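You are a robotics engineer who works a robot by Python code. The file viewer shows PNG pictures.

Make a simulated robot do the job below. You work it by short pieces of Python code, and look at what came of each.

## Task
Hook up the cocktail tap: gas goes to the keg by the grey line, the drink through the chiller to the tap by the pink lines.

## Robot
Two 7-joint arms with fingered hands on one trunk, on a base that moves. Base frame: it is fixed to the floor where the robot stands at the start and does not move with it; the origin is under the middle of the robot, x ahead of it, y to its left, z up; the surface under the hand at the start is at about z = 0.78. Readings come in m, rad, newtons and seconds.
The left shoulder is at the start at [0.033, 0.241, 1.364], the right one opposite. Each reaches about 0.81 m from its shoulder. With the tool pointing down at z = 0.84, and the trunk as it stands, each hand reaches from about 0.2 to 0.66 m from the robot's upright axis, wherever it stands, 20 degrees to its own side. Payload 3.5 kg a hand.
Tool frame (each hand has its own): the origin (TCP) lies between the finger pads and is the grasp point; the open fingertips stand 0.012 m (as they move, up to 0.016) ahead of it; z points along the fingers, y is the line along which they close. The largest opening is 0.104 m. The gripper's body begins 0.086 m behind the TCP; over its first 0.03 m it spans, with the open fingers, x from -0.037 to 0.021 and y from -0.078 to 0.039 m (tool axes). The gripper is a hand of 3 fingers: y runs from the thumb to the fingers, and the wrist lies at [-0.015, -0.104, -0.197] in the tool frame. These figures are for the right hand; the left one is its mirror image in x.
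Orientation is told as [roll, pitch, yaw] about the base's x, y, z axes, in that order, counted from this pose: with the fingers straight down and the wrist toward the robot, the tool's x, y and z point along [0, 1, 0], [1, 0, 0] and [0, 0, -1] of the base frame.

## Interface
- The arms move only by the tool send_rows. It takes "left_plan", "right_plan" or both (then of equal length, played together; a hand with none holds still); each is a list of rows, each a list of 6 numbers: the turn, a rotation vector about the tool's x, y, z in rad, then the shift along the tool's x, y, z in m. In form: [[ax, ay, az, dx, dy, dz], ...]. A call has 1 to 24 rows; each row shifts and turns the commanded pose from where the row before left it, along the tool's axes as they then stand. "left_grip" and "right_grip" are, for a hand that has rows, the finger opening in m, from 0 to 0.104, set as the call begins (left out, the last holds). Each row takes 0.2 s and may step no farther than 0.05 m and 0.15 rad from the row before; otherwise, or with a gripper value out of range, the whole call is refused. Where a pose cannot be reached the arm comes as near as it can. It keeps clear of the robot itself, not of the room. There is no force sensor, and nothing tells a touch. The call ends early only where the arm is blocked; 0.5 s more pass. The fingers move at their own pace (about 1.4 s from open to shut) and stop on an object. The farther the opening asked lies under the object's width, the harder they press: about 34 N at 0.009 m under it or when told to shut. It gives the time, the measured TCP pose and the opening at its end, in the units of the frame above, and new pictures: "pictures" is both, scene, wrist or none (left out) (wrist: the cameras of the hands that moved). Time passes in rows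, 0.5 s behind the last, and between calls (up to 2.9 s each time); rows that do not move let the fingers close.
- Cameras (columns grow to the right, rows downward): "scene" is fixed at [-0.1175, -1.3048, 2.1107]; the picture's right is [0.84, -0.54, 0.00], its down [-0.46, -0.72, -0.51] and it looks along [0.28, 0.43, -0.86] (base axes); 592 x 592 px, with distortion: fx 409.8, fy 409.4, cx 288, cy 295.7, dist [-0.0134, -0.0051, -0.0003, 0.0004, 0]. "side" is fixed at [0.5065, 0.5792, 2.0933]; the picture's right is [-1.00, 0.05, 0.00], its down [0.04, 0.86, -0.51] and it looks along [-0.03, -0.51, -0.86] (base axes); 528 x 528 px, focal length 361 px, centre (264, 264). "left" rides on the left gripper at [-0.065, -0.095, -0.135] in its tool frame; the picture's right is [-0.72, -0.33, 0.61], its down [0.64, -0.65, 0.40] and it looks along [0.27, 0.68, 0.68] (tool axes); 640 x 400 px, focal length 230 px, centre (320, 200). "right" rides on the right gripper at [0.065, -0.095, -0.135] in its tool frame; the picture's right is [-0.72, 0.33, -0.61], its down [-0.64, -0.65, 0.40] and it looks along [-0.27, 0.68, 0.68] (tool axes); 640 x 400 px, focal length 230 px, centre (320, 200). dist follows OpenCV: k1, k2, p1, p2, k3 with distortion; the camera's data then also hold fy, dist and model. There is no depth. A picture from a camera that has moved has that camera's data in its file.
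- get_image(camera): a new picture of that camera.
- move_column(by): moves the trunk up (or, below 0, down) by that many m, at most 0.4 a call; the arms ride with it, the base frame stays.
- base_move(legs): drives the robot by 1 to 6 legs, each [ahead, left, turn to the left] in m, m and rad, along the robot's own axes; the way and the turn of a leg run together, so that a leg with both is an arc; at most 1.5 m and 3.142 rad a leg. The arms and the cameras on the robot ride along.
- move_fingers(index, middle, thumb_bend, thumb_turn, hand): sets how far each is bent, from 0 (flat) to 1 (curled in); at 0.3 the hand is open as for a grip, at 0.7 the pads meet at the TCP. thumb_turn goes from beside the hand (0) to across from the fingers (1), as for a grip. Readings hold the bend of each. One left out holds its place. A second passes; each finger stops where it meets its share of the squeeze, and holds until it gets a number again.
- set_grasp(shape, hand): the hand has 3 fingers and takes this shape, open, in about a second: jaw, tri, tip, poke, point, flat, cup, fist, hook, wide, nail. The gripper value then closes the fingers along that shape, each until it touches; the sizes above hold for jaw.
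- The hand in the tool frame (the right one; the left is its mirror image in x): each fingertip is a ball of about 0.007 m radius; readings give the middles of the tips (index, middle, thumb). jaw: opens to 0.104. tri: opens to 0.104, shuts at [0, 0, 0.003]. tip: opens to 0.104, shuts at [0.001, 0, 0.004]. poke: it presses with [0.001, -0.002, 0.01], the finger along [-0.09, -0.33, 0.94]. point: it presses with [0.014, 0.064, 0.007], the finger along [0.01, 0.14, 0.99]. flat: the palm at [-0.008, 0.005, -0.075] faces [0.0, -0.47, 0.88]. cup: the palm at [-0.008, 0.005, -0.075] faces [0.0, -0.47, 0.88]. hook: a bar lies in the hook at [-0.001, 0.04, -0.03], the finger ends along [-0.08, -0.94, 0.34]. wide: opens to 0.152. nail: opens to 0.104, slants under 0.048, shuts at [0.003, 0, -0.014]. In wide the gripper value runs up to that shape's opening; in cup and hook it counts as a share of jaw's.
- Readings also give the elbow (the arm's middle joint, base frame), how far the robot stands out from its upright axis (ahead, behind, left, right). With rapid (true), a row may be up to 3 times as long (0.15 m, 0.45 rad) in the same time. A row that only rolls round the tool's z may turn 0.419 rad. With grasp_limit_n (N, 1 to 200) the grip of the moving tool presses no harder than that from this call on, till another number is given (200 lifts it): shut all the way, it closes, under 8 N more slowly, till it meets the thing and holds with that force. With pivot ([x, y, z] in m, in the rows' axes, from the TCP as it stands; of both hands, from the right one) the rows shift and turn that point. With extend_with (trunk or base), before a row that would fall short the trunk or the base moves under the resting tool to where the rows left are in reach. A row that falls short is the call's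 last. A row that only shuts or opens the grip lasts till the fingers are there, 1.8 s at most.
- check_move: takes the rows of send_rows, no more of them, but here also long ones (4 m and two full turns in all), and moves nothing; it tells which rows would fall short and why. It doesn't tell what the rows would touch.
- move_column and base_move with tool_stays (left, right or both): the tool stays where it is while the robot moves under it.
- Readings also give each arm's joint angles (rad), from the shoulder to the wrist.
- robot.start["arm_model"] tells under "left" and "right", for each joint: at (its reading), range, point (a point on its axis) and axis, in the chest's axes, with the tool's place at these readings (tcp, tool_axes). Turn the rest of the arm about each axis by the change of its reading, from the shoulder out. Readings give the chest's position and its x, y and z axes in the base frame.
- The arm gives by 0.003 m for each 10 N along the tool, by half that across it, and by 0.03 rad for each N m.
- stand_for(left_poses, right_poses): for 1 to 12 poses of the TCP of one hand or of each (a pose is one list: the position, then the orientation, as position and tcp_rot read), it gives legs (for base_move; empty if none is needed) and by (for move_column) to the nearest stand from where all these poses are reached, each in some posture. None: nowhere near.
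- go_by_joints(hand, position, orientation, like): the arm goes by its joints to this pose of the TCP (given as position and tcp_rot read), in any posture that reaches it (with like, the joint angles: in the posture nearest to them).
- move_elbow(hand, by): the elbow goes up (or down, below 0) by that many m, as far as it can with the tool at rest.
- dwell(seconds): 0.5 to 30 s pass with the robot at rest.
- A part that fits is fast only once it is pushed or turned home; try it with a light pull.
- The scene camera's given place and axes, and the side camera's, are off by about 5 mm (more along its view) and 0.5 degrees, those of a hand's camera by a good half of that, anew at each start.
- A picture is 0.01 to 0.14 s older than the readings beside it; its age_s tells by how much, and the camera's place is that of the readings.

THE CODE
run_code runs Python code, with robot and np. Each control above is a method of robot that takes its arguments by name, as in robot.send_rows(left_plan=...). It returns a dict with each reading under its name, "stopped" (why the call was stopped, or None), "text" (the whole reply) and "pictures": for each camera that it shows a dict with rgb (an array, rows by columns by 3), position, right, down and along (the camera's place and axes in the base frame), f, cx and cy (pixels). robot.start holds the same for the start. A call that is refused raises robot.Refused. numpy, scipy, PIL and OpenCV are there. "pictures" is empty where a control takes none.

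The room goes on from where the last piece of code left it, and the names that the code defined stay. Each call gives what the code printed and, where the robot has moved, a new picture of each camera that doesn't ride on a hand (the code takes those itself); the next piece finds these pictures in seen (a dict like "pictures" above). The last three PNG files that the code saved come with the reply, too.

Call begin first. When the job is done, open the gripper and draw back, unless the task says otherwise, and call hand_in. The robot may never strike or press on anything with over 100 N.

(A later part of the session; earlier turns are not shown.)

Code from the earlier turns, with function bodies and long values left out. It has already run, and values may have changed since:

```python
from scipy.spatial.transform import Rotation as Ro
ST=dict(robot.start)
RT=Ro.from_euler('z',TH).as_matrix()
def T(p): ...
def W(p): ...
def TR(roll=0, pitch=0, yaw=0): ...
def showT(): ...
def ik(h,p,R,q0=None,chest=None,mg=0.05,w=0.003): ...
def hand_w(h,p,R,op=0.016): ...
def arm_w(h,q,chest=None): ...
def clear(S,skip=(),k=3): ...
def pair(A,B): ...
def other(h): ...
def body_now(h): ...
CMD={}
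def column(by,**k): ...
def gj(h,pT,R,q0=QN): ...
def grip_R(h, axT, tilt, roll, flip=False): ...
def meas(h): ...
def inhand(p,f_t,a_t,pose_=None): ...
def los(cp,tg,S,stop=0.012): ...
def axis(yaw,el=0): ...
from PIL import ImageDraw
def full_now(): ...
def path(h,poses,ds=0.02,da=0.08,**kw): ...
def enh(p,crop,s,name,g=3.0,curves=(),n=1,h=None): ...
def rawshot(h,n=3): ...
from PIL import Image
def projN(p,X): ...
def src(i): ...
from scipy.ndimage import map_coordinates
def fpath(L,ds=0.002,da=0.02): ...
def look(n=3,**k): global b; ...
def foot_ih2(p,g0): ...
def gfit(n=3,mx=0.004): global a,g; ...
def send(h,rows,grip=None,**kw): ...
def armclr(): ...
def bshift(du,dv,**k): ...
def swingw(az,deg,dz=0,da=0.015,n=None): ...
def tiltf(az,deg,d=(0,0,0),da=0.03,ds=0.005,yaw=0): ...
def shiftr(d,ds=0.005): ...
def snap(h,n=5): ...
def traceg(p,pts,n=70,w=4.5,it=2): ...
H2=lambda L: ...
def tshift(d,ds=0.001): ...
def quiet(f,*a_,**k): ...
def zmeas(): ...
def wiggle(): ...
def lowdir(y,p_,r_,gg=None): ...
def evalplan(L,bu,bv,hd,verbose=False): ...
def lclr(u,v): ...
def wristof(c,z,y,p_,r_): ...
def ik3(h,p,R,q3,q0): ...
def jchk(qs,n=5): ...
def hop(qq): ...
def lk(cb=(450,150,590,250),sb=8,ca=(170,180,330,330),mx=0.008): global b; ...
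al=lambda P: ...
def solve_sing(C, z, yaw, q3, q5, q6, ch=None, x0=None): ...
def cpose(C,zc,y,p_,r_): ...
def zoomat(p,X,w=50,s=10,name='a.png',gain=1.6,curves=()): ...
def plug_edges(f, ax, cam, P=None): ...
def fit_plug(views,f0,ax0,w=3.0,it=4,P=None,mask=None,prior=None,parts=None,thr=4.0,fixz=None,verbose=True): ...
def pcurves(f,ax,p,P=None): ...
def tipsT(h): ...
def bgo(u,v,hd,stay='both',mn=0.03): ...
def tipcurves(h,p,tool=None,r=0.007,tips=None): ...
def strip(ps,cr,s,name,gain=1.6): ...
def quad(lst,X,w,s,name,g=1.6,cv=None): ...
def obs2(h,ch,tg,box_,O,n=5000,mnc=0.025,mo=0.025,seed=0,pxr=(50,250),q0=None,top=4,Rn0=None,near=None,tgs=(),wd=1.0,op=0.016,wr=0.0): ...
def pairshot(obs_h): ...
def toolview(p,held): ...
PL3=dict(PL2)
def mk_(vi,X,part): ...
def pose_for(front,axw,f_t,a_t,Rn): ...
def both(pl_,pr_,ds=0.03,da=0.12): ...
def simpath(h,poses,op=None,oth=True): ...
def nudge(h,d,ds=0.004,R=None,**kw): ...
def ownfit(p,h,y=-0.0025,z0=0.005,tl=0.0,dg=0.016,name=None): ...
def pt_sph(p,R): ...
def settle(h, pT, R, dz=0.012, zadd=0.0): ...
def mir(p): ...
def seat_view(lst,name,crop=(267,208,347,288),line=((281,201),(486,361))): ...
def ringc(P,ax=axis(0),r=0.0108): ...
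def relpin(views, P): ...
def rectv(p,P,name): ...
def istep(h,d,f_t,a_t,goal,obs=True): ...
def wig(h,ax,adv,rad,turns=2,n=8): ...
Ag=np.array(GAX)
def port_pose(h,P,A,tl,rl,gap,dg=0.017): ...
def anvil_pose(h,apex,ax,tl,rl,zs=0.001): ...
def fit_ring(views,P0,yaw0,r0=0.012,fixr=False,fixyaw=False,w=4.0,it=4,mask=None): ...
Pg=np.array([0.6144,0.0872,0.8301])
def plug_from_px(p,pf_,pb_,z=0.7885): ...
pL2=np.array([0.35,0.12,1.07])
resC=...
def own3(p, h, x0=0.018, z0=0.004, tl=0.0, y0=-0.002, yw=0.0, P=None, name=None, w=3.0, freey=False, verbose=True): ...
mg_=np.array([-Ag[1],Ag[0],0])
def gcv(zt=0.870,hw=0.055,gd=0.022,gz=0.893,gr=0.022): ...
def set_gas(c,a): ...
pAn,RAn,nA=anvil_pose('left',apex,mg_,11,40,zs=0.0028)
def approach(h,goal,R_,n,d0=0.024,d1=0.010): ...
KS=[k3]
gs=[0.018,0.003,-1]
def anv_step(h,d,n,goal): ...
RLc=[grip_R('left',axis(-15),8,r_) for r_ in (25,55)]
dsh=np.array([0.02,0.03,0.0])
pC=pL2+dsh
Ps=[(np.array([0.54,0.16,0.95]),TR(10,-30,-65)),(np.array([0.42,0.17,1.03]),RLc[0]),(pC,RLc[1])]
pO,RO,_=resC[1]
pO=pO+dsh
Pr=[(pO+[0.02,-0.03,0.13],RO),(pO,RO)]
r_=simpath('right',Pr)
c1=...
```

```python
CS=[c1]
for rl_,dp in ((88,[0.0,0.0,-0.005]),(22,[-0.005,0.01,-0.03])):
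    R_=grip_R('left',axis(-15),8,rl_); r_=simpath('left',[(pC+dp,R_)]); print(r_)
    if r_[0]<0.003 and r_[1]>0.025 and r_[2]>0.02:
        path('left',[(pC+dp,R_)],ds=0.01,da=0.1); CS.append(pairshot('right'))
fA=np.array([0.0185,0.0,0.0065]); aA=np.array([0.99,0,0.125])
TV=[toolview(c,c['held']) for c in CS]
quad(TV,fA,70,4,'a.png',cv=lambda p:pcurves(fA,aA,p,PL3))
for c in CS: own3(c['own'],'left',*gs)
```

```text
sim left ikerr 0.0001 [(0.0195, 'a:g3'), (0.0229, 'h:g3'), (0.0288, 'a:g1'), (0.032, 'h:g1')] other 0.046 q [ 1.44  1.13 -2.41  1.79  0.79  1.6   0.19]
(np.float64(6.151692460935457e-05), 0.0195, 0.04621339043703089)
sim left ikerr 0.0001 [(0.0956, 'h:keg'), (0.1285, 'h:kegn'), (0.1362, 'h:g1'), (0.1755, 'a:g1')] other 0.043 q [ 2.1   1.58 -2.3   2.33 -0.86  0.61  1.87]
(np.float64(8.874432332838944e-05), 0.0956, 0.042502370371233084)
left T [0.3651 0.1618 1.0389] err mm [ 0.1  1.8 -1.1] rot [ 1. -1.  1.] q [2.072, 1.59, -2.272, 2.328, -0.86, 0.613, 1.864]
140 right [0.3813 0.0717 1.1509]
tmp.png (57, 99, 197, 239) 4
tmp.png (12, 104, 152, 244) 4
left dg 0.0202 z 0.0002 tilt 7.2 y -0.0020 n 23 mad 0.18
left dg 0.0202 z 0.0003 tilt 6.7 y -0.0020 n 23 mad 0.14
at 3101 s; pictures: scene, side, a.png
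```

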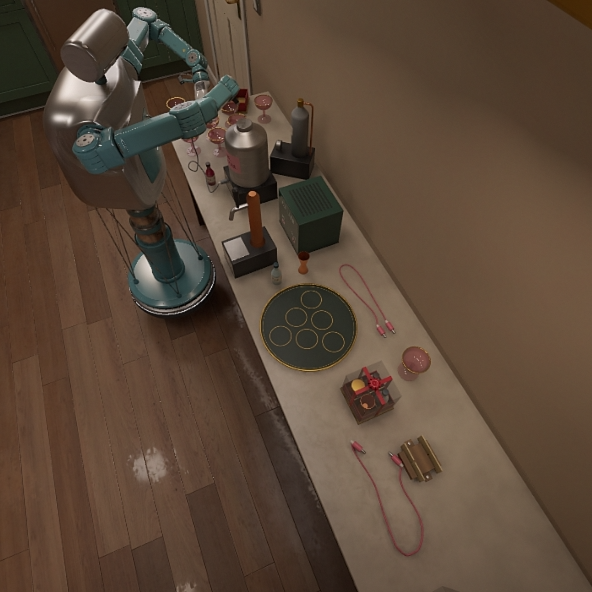

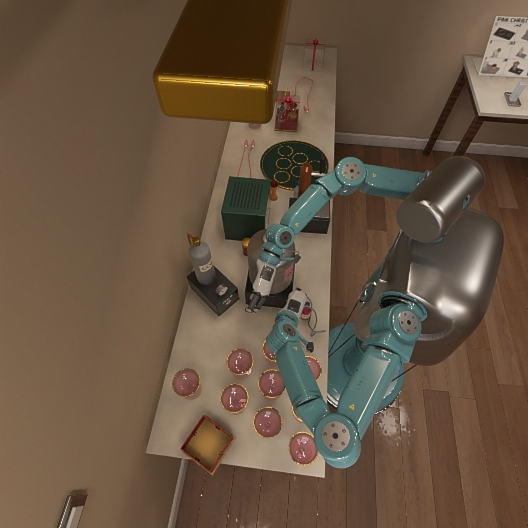

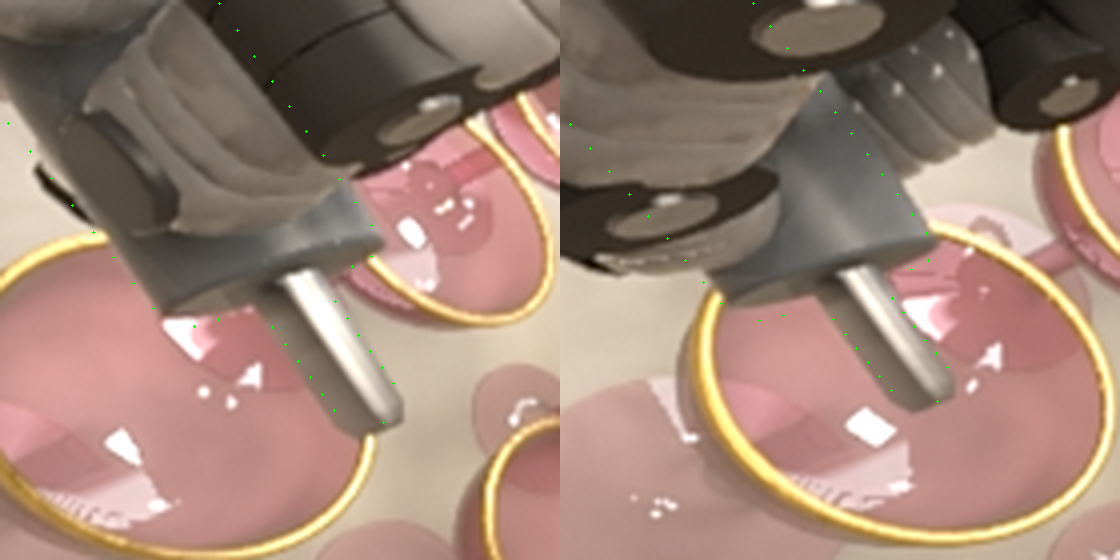

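```python
R_=grip_R('left',axis(-15),8,80); dp=np.array([0.005,0.005,0.01]); r_=simpath('left',[(pC,RLc[1]),(pC+dp,R_)]); print(r_)
if r_[0]<0.003 and r_[1]>0.03 and r_[2]>0.02:
    path('left',[(pC,RLc[1]),(pC+dp,R_)],ds=0.012,da=0.1); CS.append(pairshot('right'))
TV=[toolview(c,c['held']) for c in CS]
PLg=dict(PL3); PLg['rp']=0.003; print(PL3)
mk_=lambda vi,X,part: part in('boot','end','rear','tip') or (part=='bar' and X[0]<0.014)
for sel in ([0,1],[0,2],[1,2],[0,1,2]):
    if max(sel)<len(TV): fA1,aA1=fit_plug([TV[i] for i in sel],fA,aA,w=4,it=6,P=PLg,mask=mk_); print('   tip',fA1+0.0148*aA1)
quad(TV,fA1,70,4,'a.png',cv=lambda p:pcurves(fA1,aA1,p,PLg))
own3(CS[-1]['own'],'left',*gs)
```

```text
sim left ikerr 0.0001 [(0.0944, 'h:keg'), (0.1274, 'h:kegn'), (0.1372, 'h:g2'), (0.1392, 'h:g1')] other 0.040 q [ 1.95  1.52 -2.46  2.1   0.26  0.86  0.73]
sim left ikerr 0.0001 [(0.0635, 'a:g3'), (0.0668, 'h:g3'), (0.0752, 'a:g1'), (0.0784, 'h:g1')] other 0.042 q [ 1.58  1.28 -2.41  1.89  0.69  1.39  0.32]
(np.float64(9.000120828713893e-05), 0.0635, 0.04021219639796107)
left T [0.3752 0.1581 1.0799] err mm [ 0.2  3.1 -0.1] rot [-0.  2. -2.] q [1.333, 1.335, -2.105, 1.881, 0.616, 1.347, 0.394]
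141 right [0.3814 0.0717 1.1508]
{'pin': 0.0148, 'rp': 0.0026, 'rb': 0.0087, 'lb': 0.03, 'lc': 0.0102}
plug front [ 0.0178 -0.0006  0.0062] yaw 2.7 el 9.8 n 38 mad 0.25
   tip [0.0324 0.0001 0.0087]
plug front [ 0.0182 -0.0016  0.0063] yaw -1.2 el 9.0 n 35 mad 0.17
   tip [ 0.0328 -0.0019  0.0086]
plug front [ 0.0168 -0.0017  0.0067] yaw 4.3 el 8.8 n 35 mad 0.17
   tip [ 0.0314 -0.0006  0.009 ]
plug front [ 0.0178 -0.0011  0.0065] yaw 1.3 el 11.3 n 51 mad 0.35
   tip [ 0.0323 -0.0008  0.0094]
tmp.png (55, 98, 195, 238) 4
tmp.png (13, 102, 153, 242) 4
tmp.png (95, 93, 235, 233) 4
left dg 0.0189 z -0.0005 tilt 10.0 y -0.0020 n 24 mad 0.13
at 3104 s; pictures: scene, side, a.png
```

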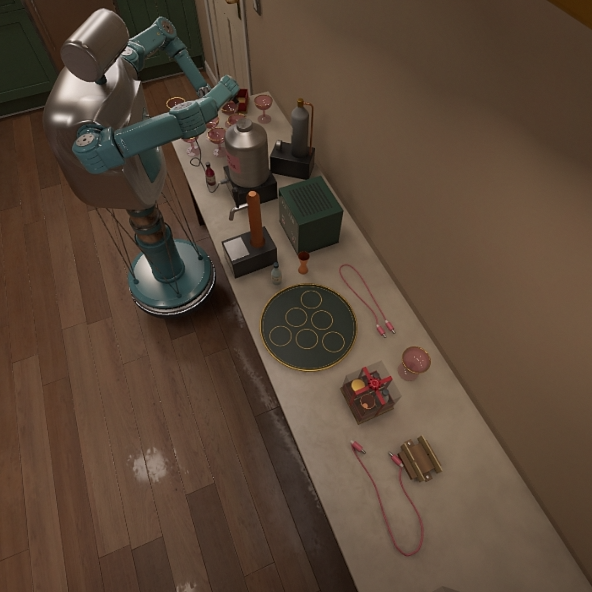

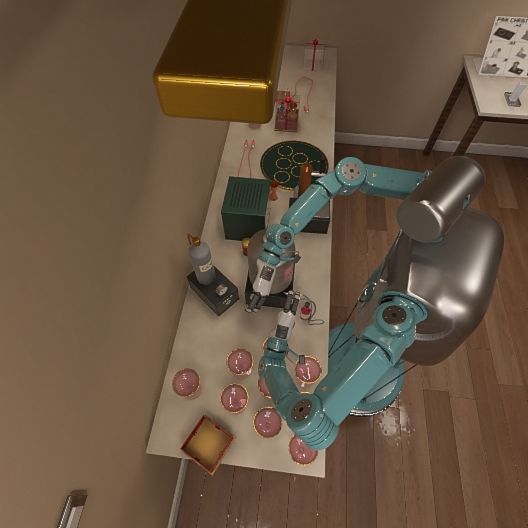

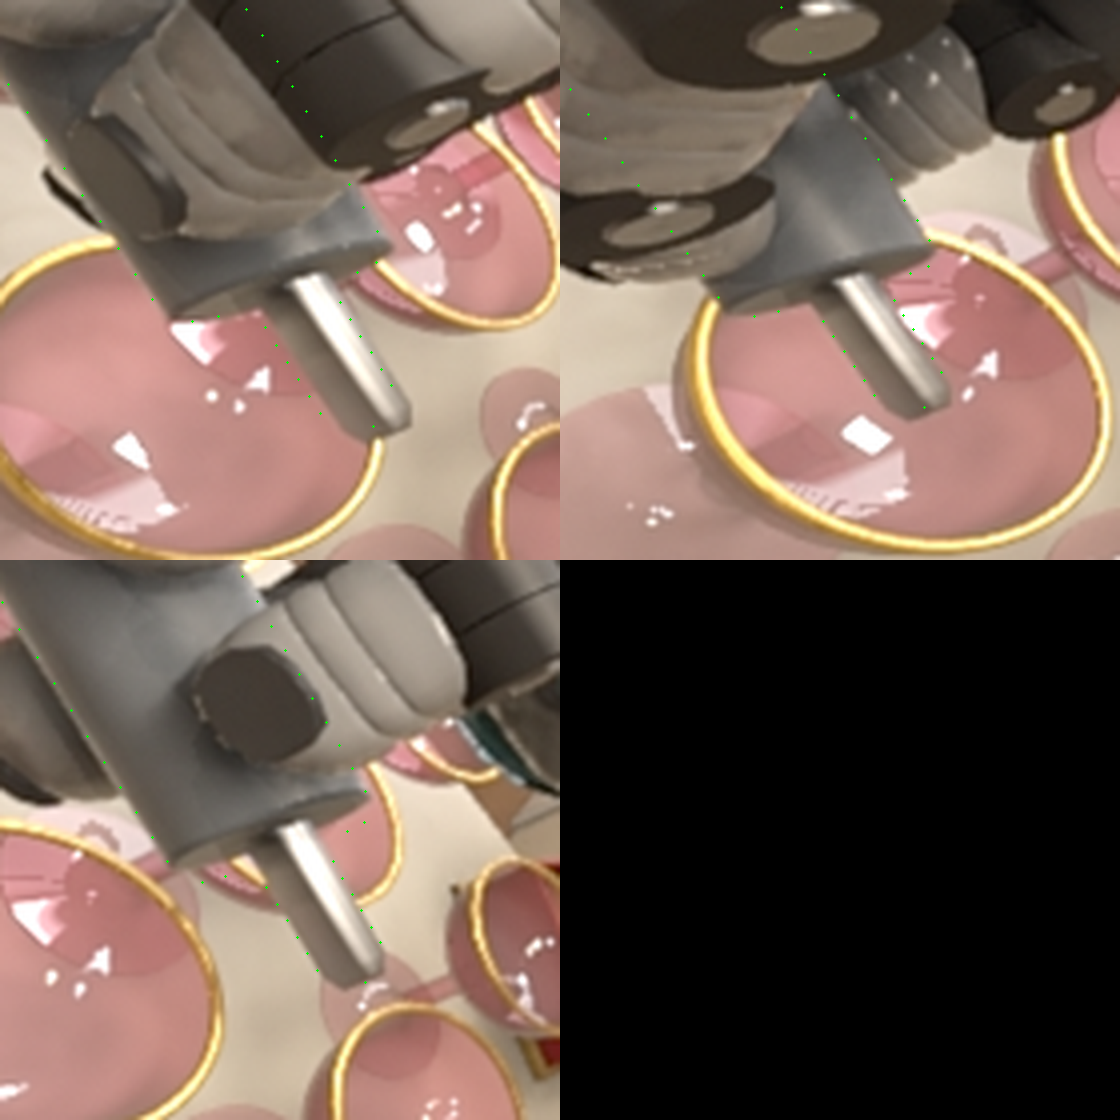

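```python
aA=np.array([np.cos(np.radians(9.3)),np.sin(np.radians(1.5)),np.sin(np.radians(9.3))]); aA/=np.linalg.norm(aA); fA=np.array([0.0323,-0.0008,0.0088])-0.0148*aA
path('left',[(pC,RLc[1])],ds=0.012,da=0.1)
Pr=[(pO+[0.02,-0.03,0.13],RO),(np.array([0.52,-0.03,1.26]),TR(-10,-25,45))]
r_=simpath('right',Pr); print(r_); path('right',Pr,ds=0.025)
Ps=[(np.array([0.42,0.17,1.02]),RLc[0]),(np.array([0.52,0.15,0.92]),grip_R('left',axis(-20),9,15))]
r_=simpath('left',Ps); print(r_)
if r_[0]<0.003 and r_[1]>0.025: path('left',Ps,ds=0.02)
k4=rawshot('left',3); own3(k4,'left',*gs); print(clear(body_now('left')))
```

```text
left T [0.3696 0.1537 1.0686] err mm [-0.4  3.7 -1.4] rot [4. 1. 4.] q [1.525, 1.546, -2.028, 2.103, 0.227, 0.855, 0.763]
sim right ikerr 0.0000 [(0.0638, 'h:kegn'), (0.0757, 'a:kegn'), (0.083, 'h:keg'), (0.1104, 'a:keg')] other 0.062 q [ 2.02 -0.22 -1.77  0.97 -0.5   0.64  1.95]
sim right ikerr 0.0000 [(0.1011, 'h:kegn'), (0.1362, 'h:keg'), (0.1681, 'h:gas'), (0.1682, 'a:kegn')] other 0.141 q [ 2.46  0.2  -2.24  1.56 -0.33  0.17  2.54]
(np.float64(3.514290530438499e-05), 0.0638, 0.06233463085555843)
right T [ 0.5173 -0.0317  1.2601] err mm [-2.7 -1.7  0.1] rot [ 2. -0. -3.] q [2.457, 0.209, -2.22, 1.553, -0.435, 0.188, 2.63]
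sim left ikerr 0.0000 [(0.086, 'h:keg'), (0.1093, 'h:g1'), (0.119, 'h:kegn'), (0.1664, 'a:g1')] other 0.248 q [ 1.71  1.48 -1.97  2.07 -0.56  0.68  1.53]
sim left ikerr 0.0000 [(0.0642, 'h:keg'), (0.0744, 'h:g1'), (0.0785, 'h:g0'), (0.0788, 'h:kegb')] other 0.248 q [ 1.53  1.06 -1.95  1.5  -0.48  0.77  1.3 ]
(np.float64(4.954729725348972e-05), 0.0642, 0.24751801680209412)
left T [0.52   0.152  0.9202] err mm [0.  2.  0.2] rot [1. 5. 2.] q [1.52, 1.042, -1.977, 1.48, -0.443, 0.766, 1.262]
left dg 0.0195 z 0.0004 tilt 10.9 y -0.0020 n 24 mad 0.31
[(0.0664, 'keg'), (0.0772, 'g0'), (0.0807, 'kegb')]
at 3113 s; pictures: scene, side
```

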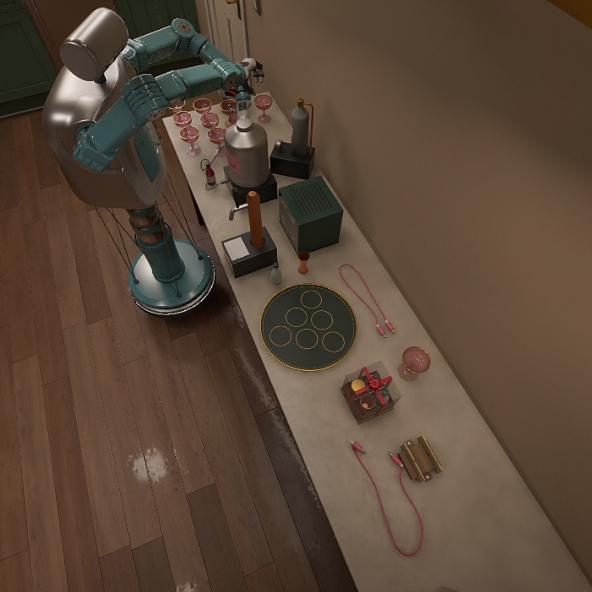

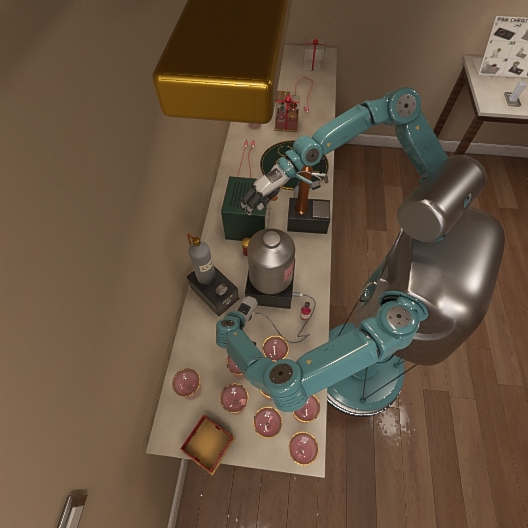

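```python
bgo(0.012,0.035,-22)
column(-0.045,tool_stays='both'); showT()
ch=(np.array(ST['chest position']),np.array(ST['chest axes']).T)
print(clear(full_now(),k=5))
RnP=grip_R('left',Ag,9.3,8)
def ppose(gap,f_t=None,a_t=None,Rn=None,P=None,A=None):
    f_t=fA if f_t is None else f_t; a_t=aA if a_t is None else a_t; P=Pg if P is None else P; A=Ag if A is None else A
    return pose_for(P-gap*A,A,f_t,a_t,RnP if Rn is None else Rn)
Ps=[(ppose(0.045)[0]+[0,0.01,0.04],ppose(0.045)[1]),ppose(0.035),ppose(0.02),ppose(0.005)]
print(simpath('left',Ps))
qP,e=ik('left',W(ppose(0.015)[0]),ppose(0.015)[1],None,ch)
O=np.vstack([hand_w('left',W(ppose(0.015)[0]),ppose(0.015)[1],0.011),arm_w('left',qP)])
resP=obs2('right',ch,Pg-0.004*Ag,[(0.50,0.60),(-0.02,0.08),(1.08,1.2)],O,n=8000,top=5,op=0.016,mnc=0.018,mo=0.03,tgs=[Pg-0.014*Ag],pxr=(30,290))
```

```text
[(0.0974, 'bottle'), 'left', array([ 1.53,  1.23, -2.  ,  1.6 , -0.48,  0.8 ,  1.21]), np.float64(0.0), (0.107, 'g0'), 'right', array([ 2.59,  0.08, -2.27,  1.68, -0.35,  0.04,  2.73]), np.float64(0.0), (0.2046, 'kegn')]
base [0.011  0.0318] -21.8 None
chest [0.0513 0.0172 1.217 ] None
left T [0.5197 0.1534 0.9203] rpy [   8.7  -15.1 -109.7] open 0.0116 q [1.676, 1.318, -1.993, 1.716, -0.576, 0.846, 1.36] elb [0.3583 0.4621 1.1988]
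right T [ 0.5181 -0.0293  1.2606] rpy [ -9.9 -25.   45. ] open 0.0306 q [2.686, 0.086, -2.239, 1.618, -0.316, 0.155, 2.747] elb [ 0.1442 -0.2806  1.4566]
base (array([0.0111, 0.0317]), -0.38) chest [0.0513 0.0172 1.217 ] t 3116.4
[(0.0664, 'table'), (0.0675, 'keg'), (0.076, 'g0'), (0.0818, 'kegb'), (0.083, 'g1')]
sim left ikerr 0.0000 [(0.0415, 'h:kegb'), (0.0507, 'h:gasb'), (0.0614, 'h:g0'), (0.0646, 'h:keg')] other 0.286 q [ 1.58  0.99 -1.97  1.3  -0.58  1.09  1.12]
sim left ikerr 0.0000 [(0.0182, 'h:kegb'), (0.0272, 'h:g0'), (0.0339, 'h:gasb'), (0.0808, 'a:gasb')] other 0.285 q [ 1.47  0.88 -1.95  1.15 -0.54  1.07  1.04]
sim left ikerr 0.0000 [(0.0148, 'h:kegb'), (0.0189, 'h:gasb'), (0.031, 'h:g0'), (0.0712, 'a:gauge')] other 0.284 q [ 1.47  0.82 -1.94  1.06 -0.52  1.1   1.03]
sim left ikerr 0.0000 [(0.0039, 'h:gasb'), (0.0142, 'h:kegb'), (0.0245, 'h:gauge'), (0.0626, 'a:gauge')] other 0.274 q [ 1.46  0.76 -1.93  0.97 -0.51  1.14  1.02]
(np.float64(3.5023648059890934e-05), 0.0039, 0.2744818489729568)
0.356 cam [0.56  0.009 1.173] tcp [ 0.6397 -0.0604  1.0311] [ 14.  -2. -24.] [102. 333.] [ 1.84 -0.25 -1.87  0.87  1.27 -0.98  1.43] (0.0231, 'kegn')
0.358 cam [ 0.541 -0.001  1.17 ] tcp [ 0.6646 -0.057   1.056 ] [  6. -14.  -3.] [ 35. 331.] [ 1.9  -0.23 -1.97  0.89  1.27 -0.7   1.15] (0.0209, 'gas')
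0.361 cam [ 0.535 -0.008  1.169] tcp [ 0.6446 -0.0651  1.042 ] [ 16. -11. -15.] [ 80. 346.] [ 1.99 -0.18 -2.13  1.08  1.27 -0.67  1.59] (0.0213, 'kegn')
0.366 cam [ 0.561 -0.01   1.178] tcp [ 0.6445 -0.0906  1.0441] [ 11.  -6. -24.] [ 34. 348.] [ 1.89 -0.21 -1.93  0.92  1.27 -0.97  1.44] (0.0386, 'kegn')
0.366 cam [ 0.546 -0.013  1.175] tcp [ 0.6159 -0.0876  1.0306] [  7.   2. -19.] [ 80. 267.] [ 1.87 -0.17 -1.85  0.95  1.36 -1.05  1.25] (0.0269, 'keg')
[648, 32, 21, 6, 0]
at 3116 s; pictures: scene, side
```

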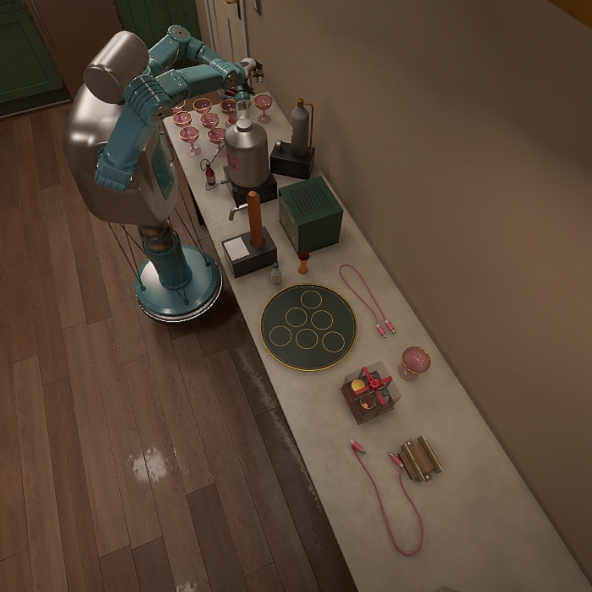

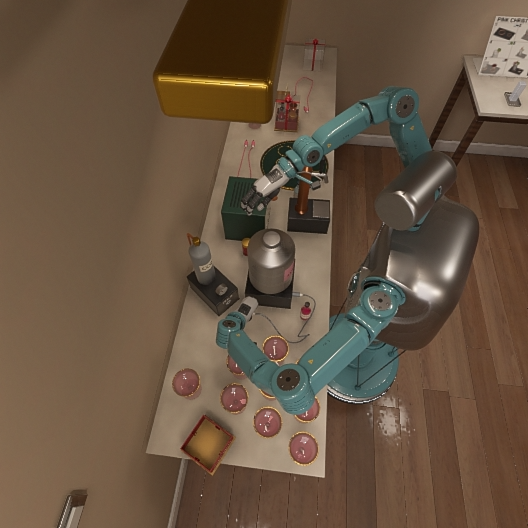

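```python
pO,RO,qO=resP[3]; pO=pO+[0,0.008,0]
Pr=[(np.array([0.58,-0.09,1.24]),TR(5,-25,10)),(np.array([0.635,-0.09,1.14]),RO),(pO,RO)]
print(simpath('right',Pr,op=0.016))
```

```text
sim right ikerr 0.0071 [(0.1127, 'h:kegn'), (0.1442, 'h:gas'), (0.1475, 'h:keg'), (0.1862, 'a:kegn')] other 0.286 q [ 2.75 -0.13 -2.56  1.51  0.05  0.05  3.  ]
sim right ikerr 0.0380 [(0.0728, 'h:gas'), (0.0865, 'h:keg'), (0.0874, 'h:kegn'), (0.1183, 'a:kegn')] other 0.255 q [ 2.18 -0.24 -2.09  0.91  1.69 -0.94  1.31]
sim right ikerr 0.0000 [(0.0355, 'a:kegn'), (0.0433, 'h:kegn'), (0.0453, 'h:keg'), (0.0613, 'a:keg')] other 0.190 q [ 2.02 -0.3  -2.21  0.9   1.57 -0.82  1.46]
(np.float64(0.03798583755729442), 0.0355, 0.18973568101654067)
at 3116 s; pictures: none, as the robot has not moved
```

```python
send('right',[[0]*6]*2,0.016)
gj('right',np.array([0.58,-0.10,1.22]),TR(5,-22,-5),[1.9,0.0,-1.8,1.4,1.3,-0.8,1.2]); print(ST['right_joint angles'])
Pr=[(np.array([0.635,-0.095,1.12]),RO),(pO,RO)]
r_=simpath('right',Pr,op=0.016); print(r_)
if r_[0]<0.003 and r_[1]>0.025:
    path('right',Pr,ds=0.015); print(clear(body_now('right')))
    o0=snap('right'); enh(o0,(0,0,640,400),1.5,'a.png',g=1.6); zoomat(o0,Pg,30,14,'b.png',2.0,ringc(Pg,Ag,0.012))
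```

```text
gj right [ 2.22  0.14 -1.75  1.51  1.14 -1.    1.35] 0.0000
joint path (0.102, 'kegn')
None
[2.168, 0.15, -1.688, 1.508, 1.103, -1.047, 1.321]
sim right ikerr 0.0000 [(0.0741, 'h:keg'), (0.0771, 'h:gas'), (0.0808, 'h:kegn'), (0.0812, 'a:spout')] other 0.250 q [ 1.96 -0.15 -1.72  0.95  1.25 -1.14  1.33]
sim right ikerr 0.0000 [(0.0355, 'a:kegn'), (0.0433, 'h:kegn'), (0.0453, 'h:keg'), (0.0613, 'a:keg')] other 0.189 q [ 1.83 -0.21 -1.8   0.9   1.15 -1.04  1.41]
(np.float64(3.630380723891694e-05), 0.0355, 0.18945587747513426)
right T [ 0.6446 -0.08    1.0434] err mm [ 0.   2.5 -0.7] rot [-1. -2.  0.] q [1.737, -0.201, -1.627, 0.902, 0.979, -1.122, 1.363]
[(0.0336, 'kegn'), (0.0442, 'keg'), (0.0596, 'gas')]
142 right [0.5576 0.001  1.1815]
b.png (24, 314, 84, 374) 14
at 3124 s; pictures: scene, side, a.png, b.png
```

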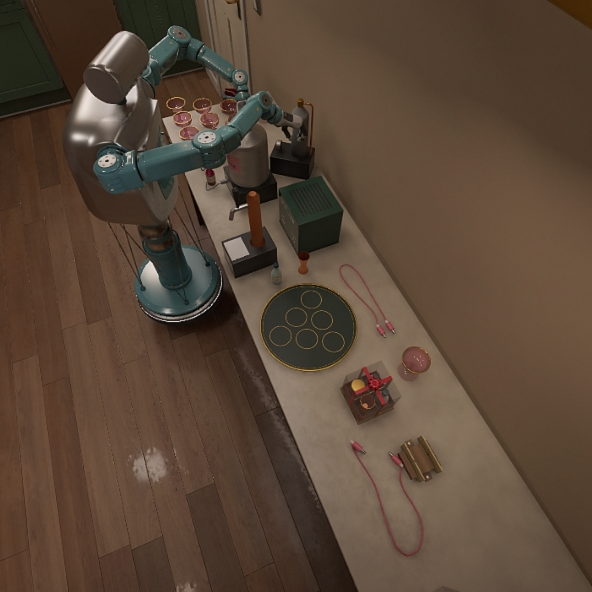

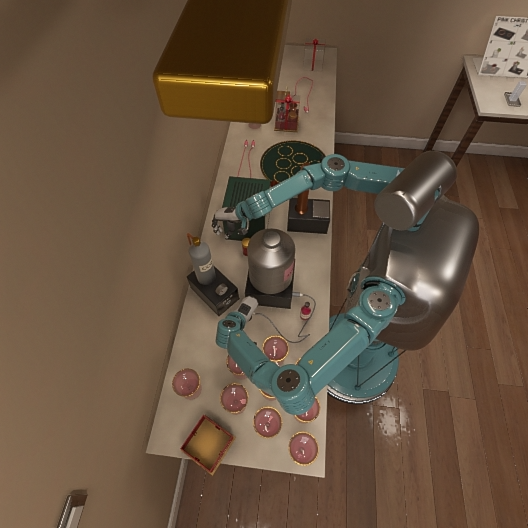

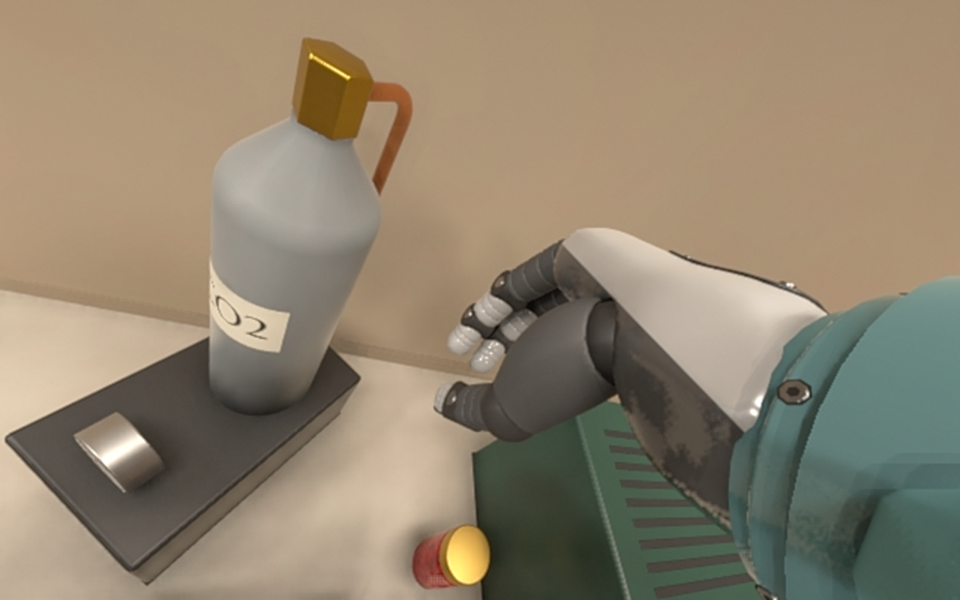

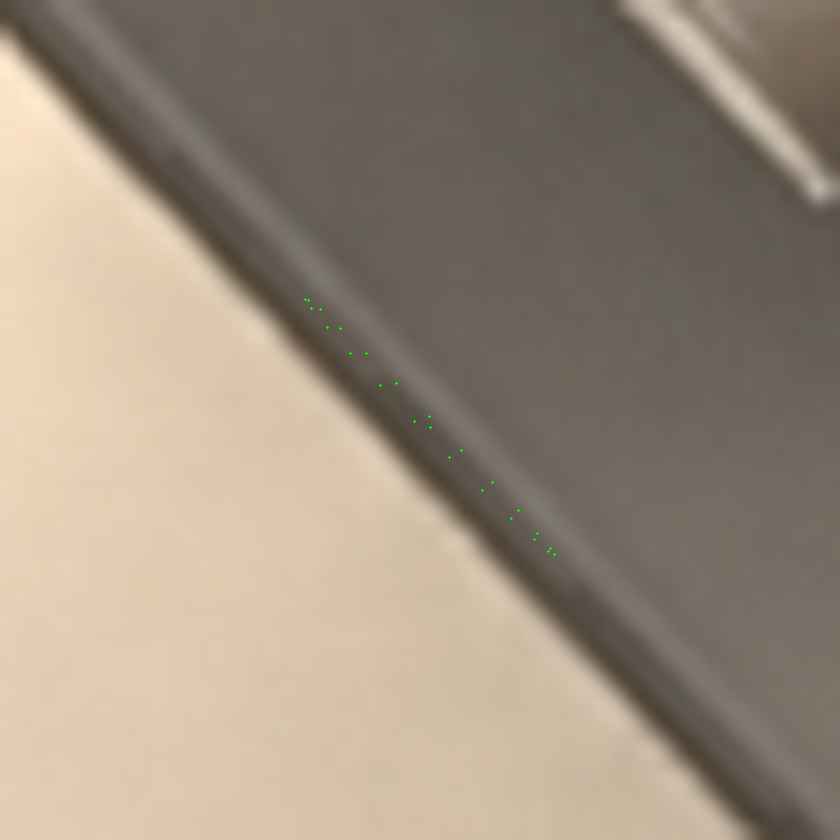

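```python
out=[]
for du in (-0.03,-0.015,0):
  for dv in (0.03,0.05,0.07):
    for dz in (0.0,0.02,0.04):
      for rz in (0,-15):
        R_=Ro.from_euler('z',np.radians(rz)).as_matrix()@RO
        cam=T(o0['position'])+[du,dv,dz]; p_=cam-T(R_@[0.065,-0.095,-0.135])
        q,e=ik('right',W(p_),R_,None,ch,mg=0.08)
        S=np.vstack([hand_w('right',W(p_),R_,0.016),arm_w('right',q)]); c_=clear(S)[0]
        if e<0.001 and c_[0]>0.02: out.append((round(-(cam-Pg)@Ag,3),du,dv,dz,rz,c_,round(pair(S,O),3),round(los(W(cam),W(Pg-0.008*Ag),O,stop=0.006),4)))
for o in sorted(out,reverse=True)[:14]: print(o)
```

```text
(np.float64(0.058), -0.03, 0.07, 0.04, 0, (0.0249, 'gas'), 0.159, np.float64(-0.004))
(np.float64(0.058), -0.03, 0.07, 0.02, 0, (0.0211, 'keg'), 0.144, np.float64(-0.0032))
(np.float64(0.046), -0.03, 0.05, 0.04, 0, (0.0266, 'keg'), 0.172, np.float64(0.001))
(np.float64(0.034), -0.015, 0.05, 0.04, 0, (0.0256, 'gas'), 0.173, np.float64(0.0015))
(np.float64(0.034), -0.015, 0.05, 0.04, -15, (0.0226, 'keg'), 0.182, np.float64(0.0015))
(np.float64(0.034), -0.015, 0.05, 0.02, 0, (0.0256, 'gas'), 0.159, np.float64(0.0021))
(np.float64(0.033), -0.03, 0.03, 0.04, 0, (0.0269, 'keg'), 0.185, np.float64(0.0053))
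(np.float64(0.021), -0.015, 0.03, 0.04, 0, (0.0402, 'keg'), 0.187, np.float64(0.0063))
(np.float64(0.021), -0.015, 0.03, 0.04, -15, (0.0245, 'keg'), 0.196, np.float64(0.0063))
(np.float64(0.021), -0.015, 0.03, 0.02, 0, (0.0317, 'keg'), 0.173, np.float64(0.0068))
(np.float64(0.021), -0.015, 0.03, 0.0, 0, (0.0206, 'kegn'), 0.159, np.float64(0.0074))
(np.float64(0.01), 0, 0.03, 0.04, 0, (0.0331, 'gas'), 0.189, np.float64(0.0073))
(np.float64(0.01), 0, 0.03, 0.04, -15, (0.0373, 'keg'), 0.197, np.float64(0.0073))
(np.float64(0.01), 0, 0.03, 0.02, 0, (0.0331, 'gas'), 0.175, np.float64(0.0078))
at 3124 s; pictures: none, as the robot has not moved
```

```python
path('right',[(pO+[0,0,0.04],RO),(pO+[-0.03,0.03,0.04],RO)],ds=0.012); print(clear(body_now('right')))
o0=snap('right')
Ps=[(ppose(0.045)[0]+[0,0.01,0.04],ppose(0.045)[1]),ppose(0.042)]
path('left',Ps,ds=0.012)
def perr(h,f_t,a_t,P,A,held=None):
    t,R_=held or meas(h); f=T(t+R_@f_t); a=T(R_@a_t); tip=f+0.0148*a; e=tip-P; m=np.array([-A[1],A[0],0])
    print('  tip: along %.1f left %.1f up %.1f | yaw %.1f el %.1f'%(e@A*1000,e@m*1000,e[2]*1000,np.degrees(np.arcsin(a@m)),np.degrees(np.arcsin(a[2])))); return np.array([e@A,e@m,e[2]])
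def pcorr(h,f_t,a_t,P,A,gap,Rn,ds=0.002):
    # move so that the measured pose lands on the wanted one (command corrected by the present error)
    t,Rm=meas(h); pg,Rg=pose_for(P-gap*A,A,f_t,a_t,Rn); Rc=Rg@Rm.T@CMD[h][1]
    path(h,[(T(CMD[h][0])+pg-T(t),Rc)],ds=ds); return perr(h,f_t,a_t,P,A)
pcorr('left',fA,aA,Pg,Ag,0.032,RnP,ds=0.003); pcorr('left',fA,aA,Pg,Ag,0.023,RnP)
o1=pairshot('right'); own3(o1['own'],'left',*gs); perr('left',fA,aA,Pg,Ag,o1['held'])
f_,a_=inhand(o1,fA,aA,o1['held'])
quad([o0,o1],Pg-0.01*Ag,36,9,'a.png',2.0,cv=lambda p:ringc(Pg,Ag,0.012)+(pcurves(f_,a_,p,PLg) if p is o1 else []))
enh(o1['own'],(200,60,520,380),3,'b.png',g=1.8)
```

```text
right T [ 0.6128 -0.0527  1.0836] err mm [-1.7 -0.1 -0.5] rot [-0. -3. -1.] q [1.808, -0.182, -1.567, 1.077, 0.979, -1.272, 1.454]
[(0.0269, 'keg'), (0.0385, 'kegn'), (0.0522, 'gas')]
143 right [0.527  0.0277 1.224 ]
left T [0.5641 0.1233 0.8351] err mm [-2.2 -0.6  1.3] rot [0. 1. 1.] q [1.471, 0.897, -1.955, 1.187, -0.545, 1.052, 1.042]
left T [0.575  0.1204 0.8321] err mm [-0.8  1.  -0.7] rot [-1.  1.  0.] q [1.456, 0.859, -1.943, 1.11, -0.532, 1.084, 1.025]
  tip: along -17.6 left 2.4 up -1.9 | yaw 0.0 el -0.0
left T [0.5804 0.1133 0.8338] err mm [-1.2  1.7 -0.9] rot [-0.  1.  2.] q [1.457, 0.829, -1.936, 1.077, -0.529, 1.096, 1.031]
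  tip: along -8.7 left -0.3 up -0.5 | yaw 0.0 el 0.0
144 right [0.527  0.0278 1.2239]
left dg 0.0211 z 0.0006 tilt 8.9 y -0.0020 n 21 mad 0.18
  tip: along -8.9 left -0.4 up -0.6 | yaw -0.0 el 0.0
tmp.png (63, 292, 135, 364) 9
tmp.png (63, 292, 135, 364) 9
at 3132 s; pictures: scene, side, a.png, b.png
```

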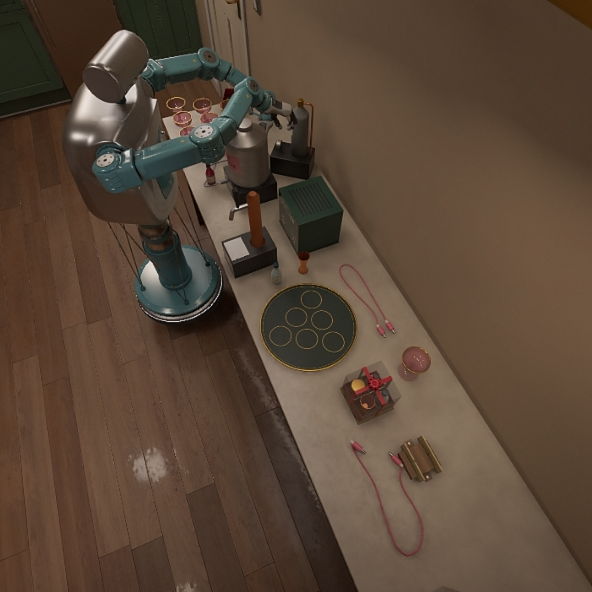

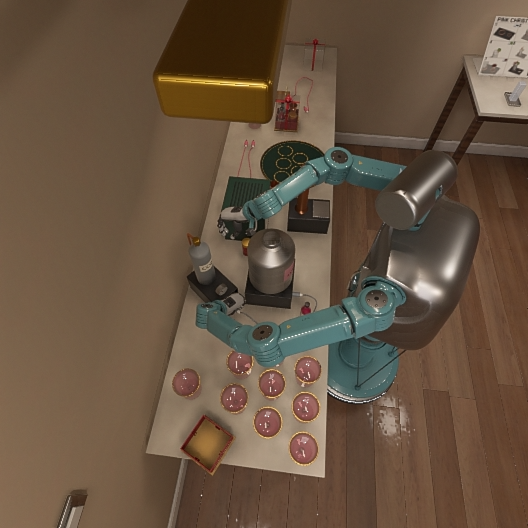

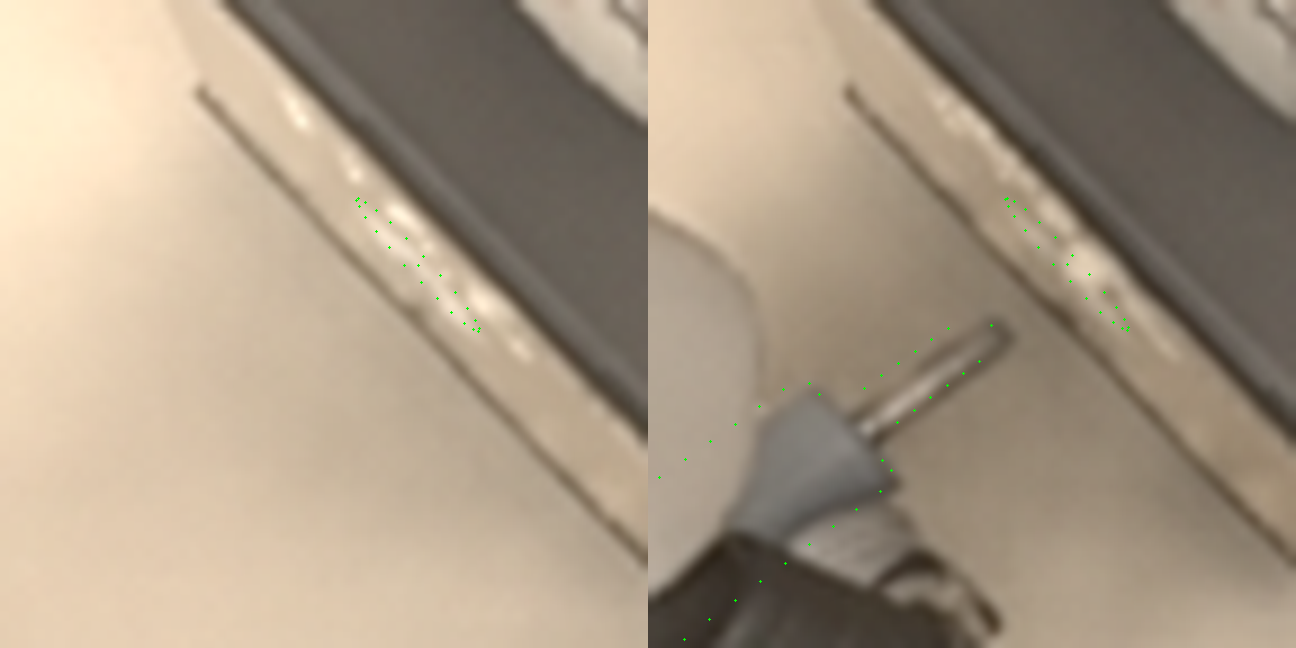

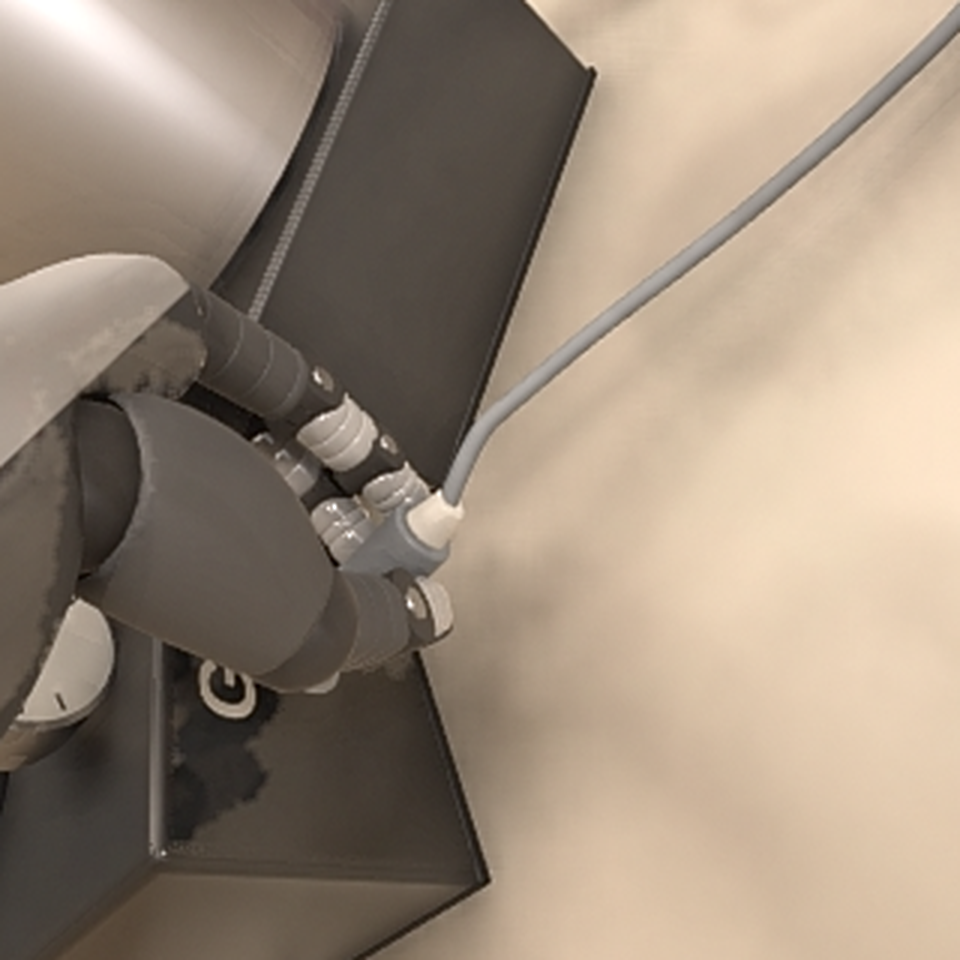

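```python
def edge_off(p,pts,dirn,w=0.005,res=0.0002):
    # offset (m) along dirn of the strongest edge, from the mean profile over 3D points
    s=np.arange(-w,w+1e-9,res); im=p['rgb'].astype(float); prof=0
    for X in pts:
        q,_=projN(p,np.array([W(X+t*dirn) for t in s])); prof=prof+np.stack([map_coordinates(im[...,c_],[q[:,1],q[:,0]],order=1) for c_ in range(3)],1)
    prof/=len(pts); return s,prof
import matplotlib; 
```

```text
Traceback (most recent call last):
  File "code650", line 7, in <module>
    import matplotlib;
    ^^^^^^^^^^^^^^^^^
ModuleNotFoundError: No module named 'matplotlib'
at 3132 s; pictures: none, as the robot has not moved
```

```python
def rectv(p,c,e1,e2,h1,h2,res,gain=2.0):
    a=np.arange(-h1,h1+1e-9,res); b=np.arange(-h2,h2+1e-9,res); A_,B_=np.meshgrid(a,b)
    X=(np.array(c)+A_[...,None]*e1+B_[...,None]*e2).reshape(-1,3)@RT.T; q,_=projN(p,X); im=p['rgb'].astype(float)
    o=np.stack([map_coordinates(im[...,c_],[q[:,1],q[:,0]],order=3,mode='nearest') for c_ in range(3)],1).reshape(len(b),len(a),3)
    return np.clip(255*(np.clip(o,0,255)*gain/255)**0.8,0,255).astype(np.uint8)
top=rectv(o1,[*(Pg+0.01*Ag)[:2],0.875],-mg_,-Ag,0.07,0.02,0.0001)
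pin=rectv(o1,Pg-0.015*Ag,-mg_,-Ag,0.07,0.02,0.0001)
im=Image.fromarray(np.vstack([top,pin])); d=ImageDraw.Draw(im)
for x in (150,700,1250): d.line([(x,0),(x,802)],fill=(0,255,0))
d.line([(0,300),(1400,300)],fill=(0,255,0)); d.line([(0,451),(1400,451)],fill=(0,255,0)); im.save('a.png')
for nm,pts,dr in (('left edge',[[*(Pg+0.055*mg_+s*Ag)[:2],0.874] for s in np.linspace(0.006,0.05,20)],mg_),('pin',[Pg-s*Ag for s in np.linspace(0.011,0.02,10)],mg_)):
    s,prof=edge_off(o1,np.array(pts),dr,0.006); g_=np.linalg.norm(prof[4:]-prof[:-4],axis=1); print(nm,[(round(s[i+2]*1000,1),round(g_[i],1)) for i in range(1,len(g_)-1) if g_[i]>g_[i-1] and g_[i]>=g_[i+1] and g_[i]>3])
```

```text
left edge [(np.float64(-5.4), np.float64(4.3)), (np.float64(-2.8), np.float64(48.2))]
pin [(np.float64(-5.2), np.float64(11.6)), (np.float64(-3.0), np.float64(19.8)), (np.float64(-1.0), np.float64(14.1)), (np.float64(1.0), np.float64(7.0))]
at 3132 s; pictures: a.png
```

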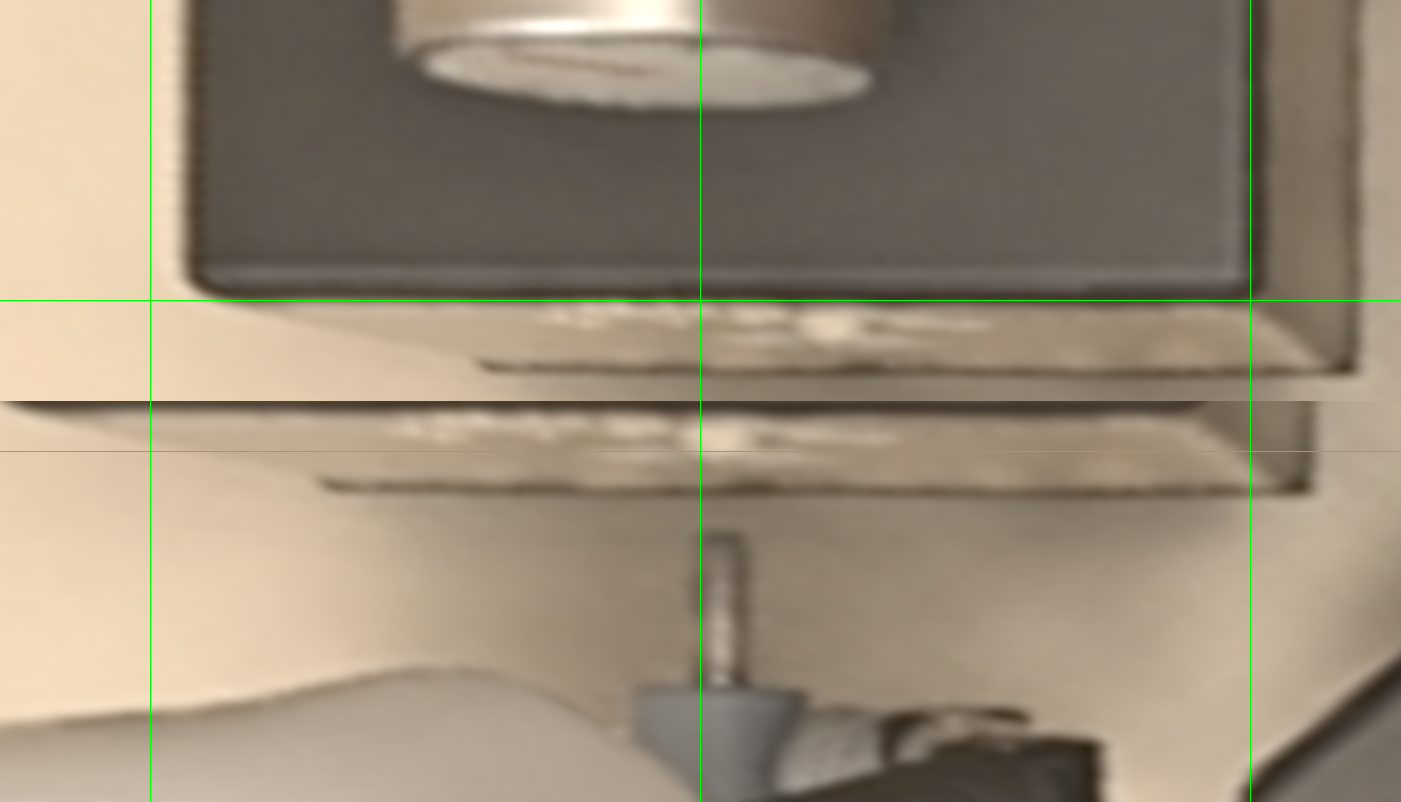

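```python
HS=[o1]
def padv(h,d,f_t,a_t,P,A,off=(0,0),k=1.0,ds=0.001):
    # advance d along A, removing the measured sideways error (aim at off=(left,up))
    m=np.array([-A[1],A[0],0]); t,R_=HS[-1]['held']; e=T(t+R_@(f_t+0.0148*a_t))-P
    dv=d*A-k*((e@m-off[0])*m+(e[2]-off[1])*np.array([0,0,1.]))
    nudge(h,dv,ds=ds); o=pairshot(other(h)); HS.append(o); e=perr(h,f_t,a_t,P,A,o['held'])
    print('  lag along %.1f'%((T(CMD[h][0])-T(o['held'][0]))@A*1000),ST[h+'_opening'],ST[h+'_fingertips']); return e
def pview(lst,P,A,name='a.png',back=0.012):
    m=np.array([-A[1],A[0],0]); ims=[]
    for o in lst:
        im=Image.fromarray(rectv(o,P-back*A,-m,-A,0.02,0.022,0.0001)); ims.append(np.array(im))
    Image.fromarray(np.hstack(ims)).save(name)
padv('left',0.005,fA,aA,Pg,Ag); padv('left',0.0025,fA,aA,Pg,Ag)
pview(HS[-3:],Pg,Ag)
```

```text
left T [0.5847 0.1099 0.8351] err mm [-1.2  1.  -0.2] rot [-0.  1.  1.] q [1.456, 0.812, -1.93, 1.047, -0.525, 1.11, 1.03]
145 right [0.527  0.0278 1.2239]
  tip: along -4.0 left -0.4 up 0.8 | yaw 0.0 el -0.0
  lag along 1.4 0.0099 [[-0.0088, 0.0115, 0.0042], [0.0095, 0.0115, 0.0038], [0.0, -0.0161, 0.0042]]
left T [0.5867 0.1069 0.8339] err mm [-1.4 -0.8 -0.7] rot [-0.  1.  1.] q [1.45, 0.799, -1.929, 1.028, -0.522, 1.115, 1.026]
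146 right [0.527  0.0278 1.2239]
  tip: along -0.8 left -0.6 up -0.5 | yaw 0.0 el -0.0
  lag along 0.7 0.0099 [[-0.0088, 0.0115, 0.0042], [0.0095, 0.0115, 0.0038], [0.0, -0.0161, 0.0042]]
at 3136 s; pictures: scene, side, a.png
```

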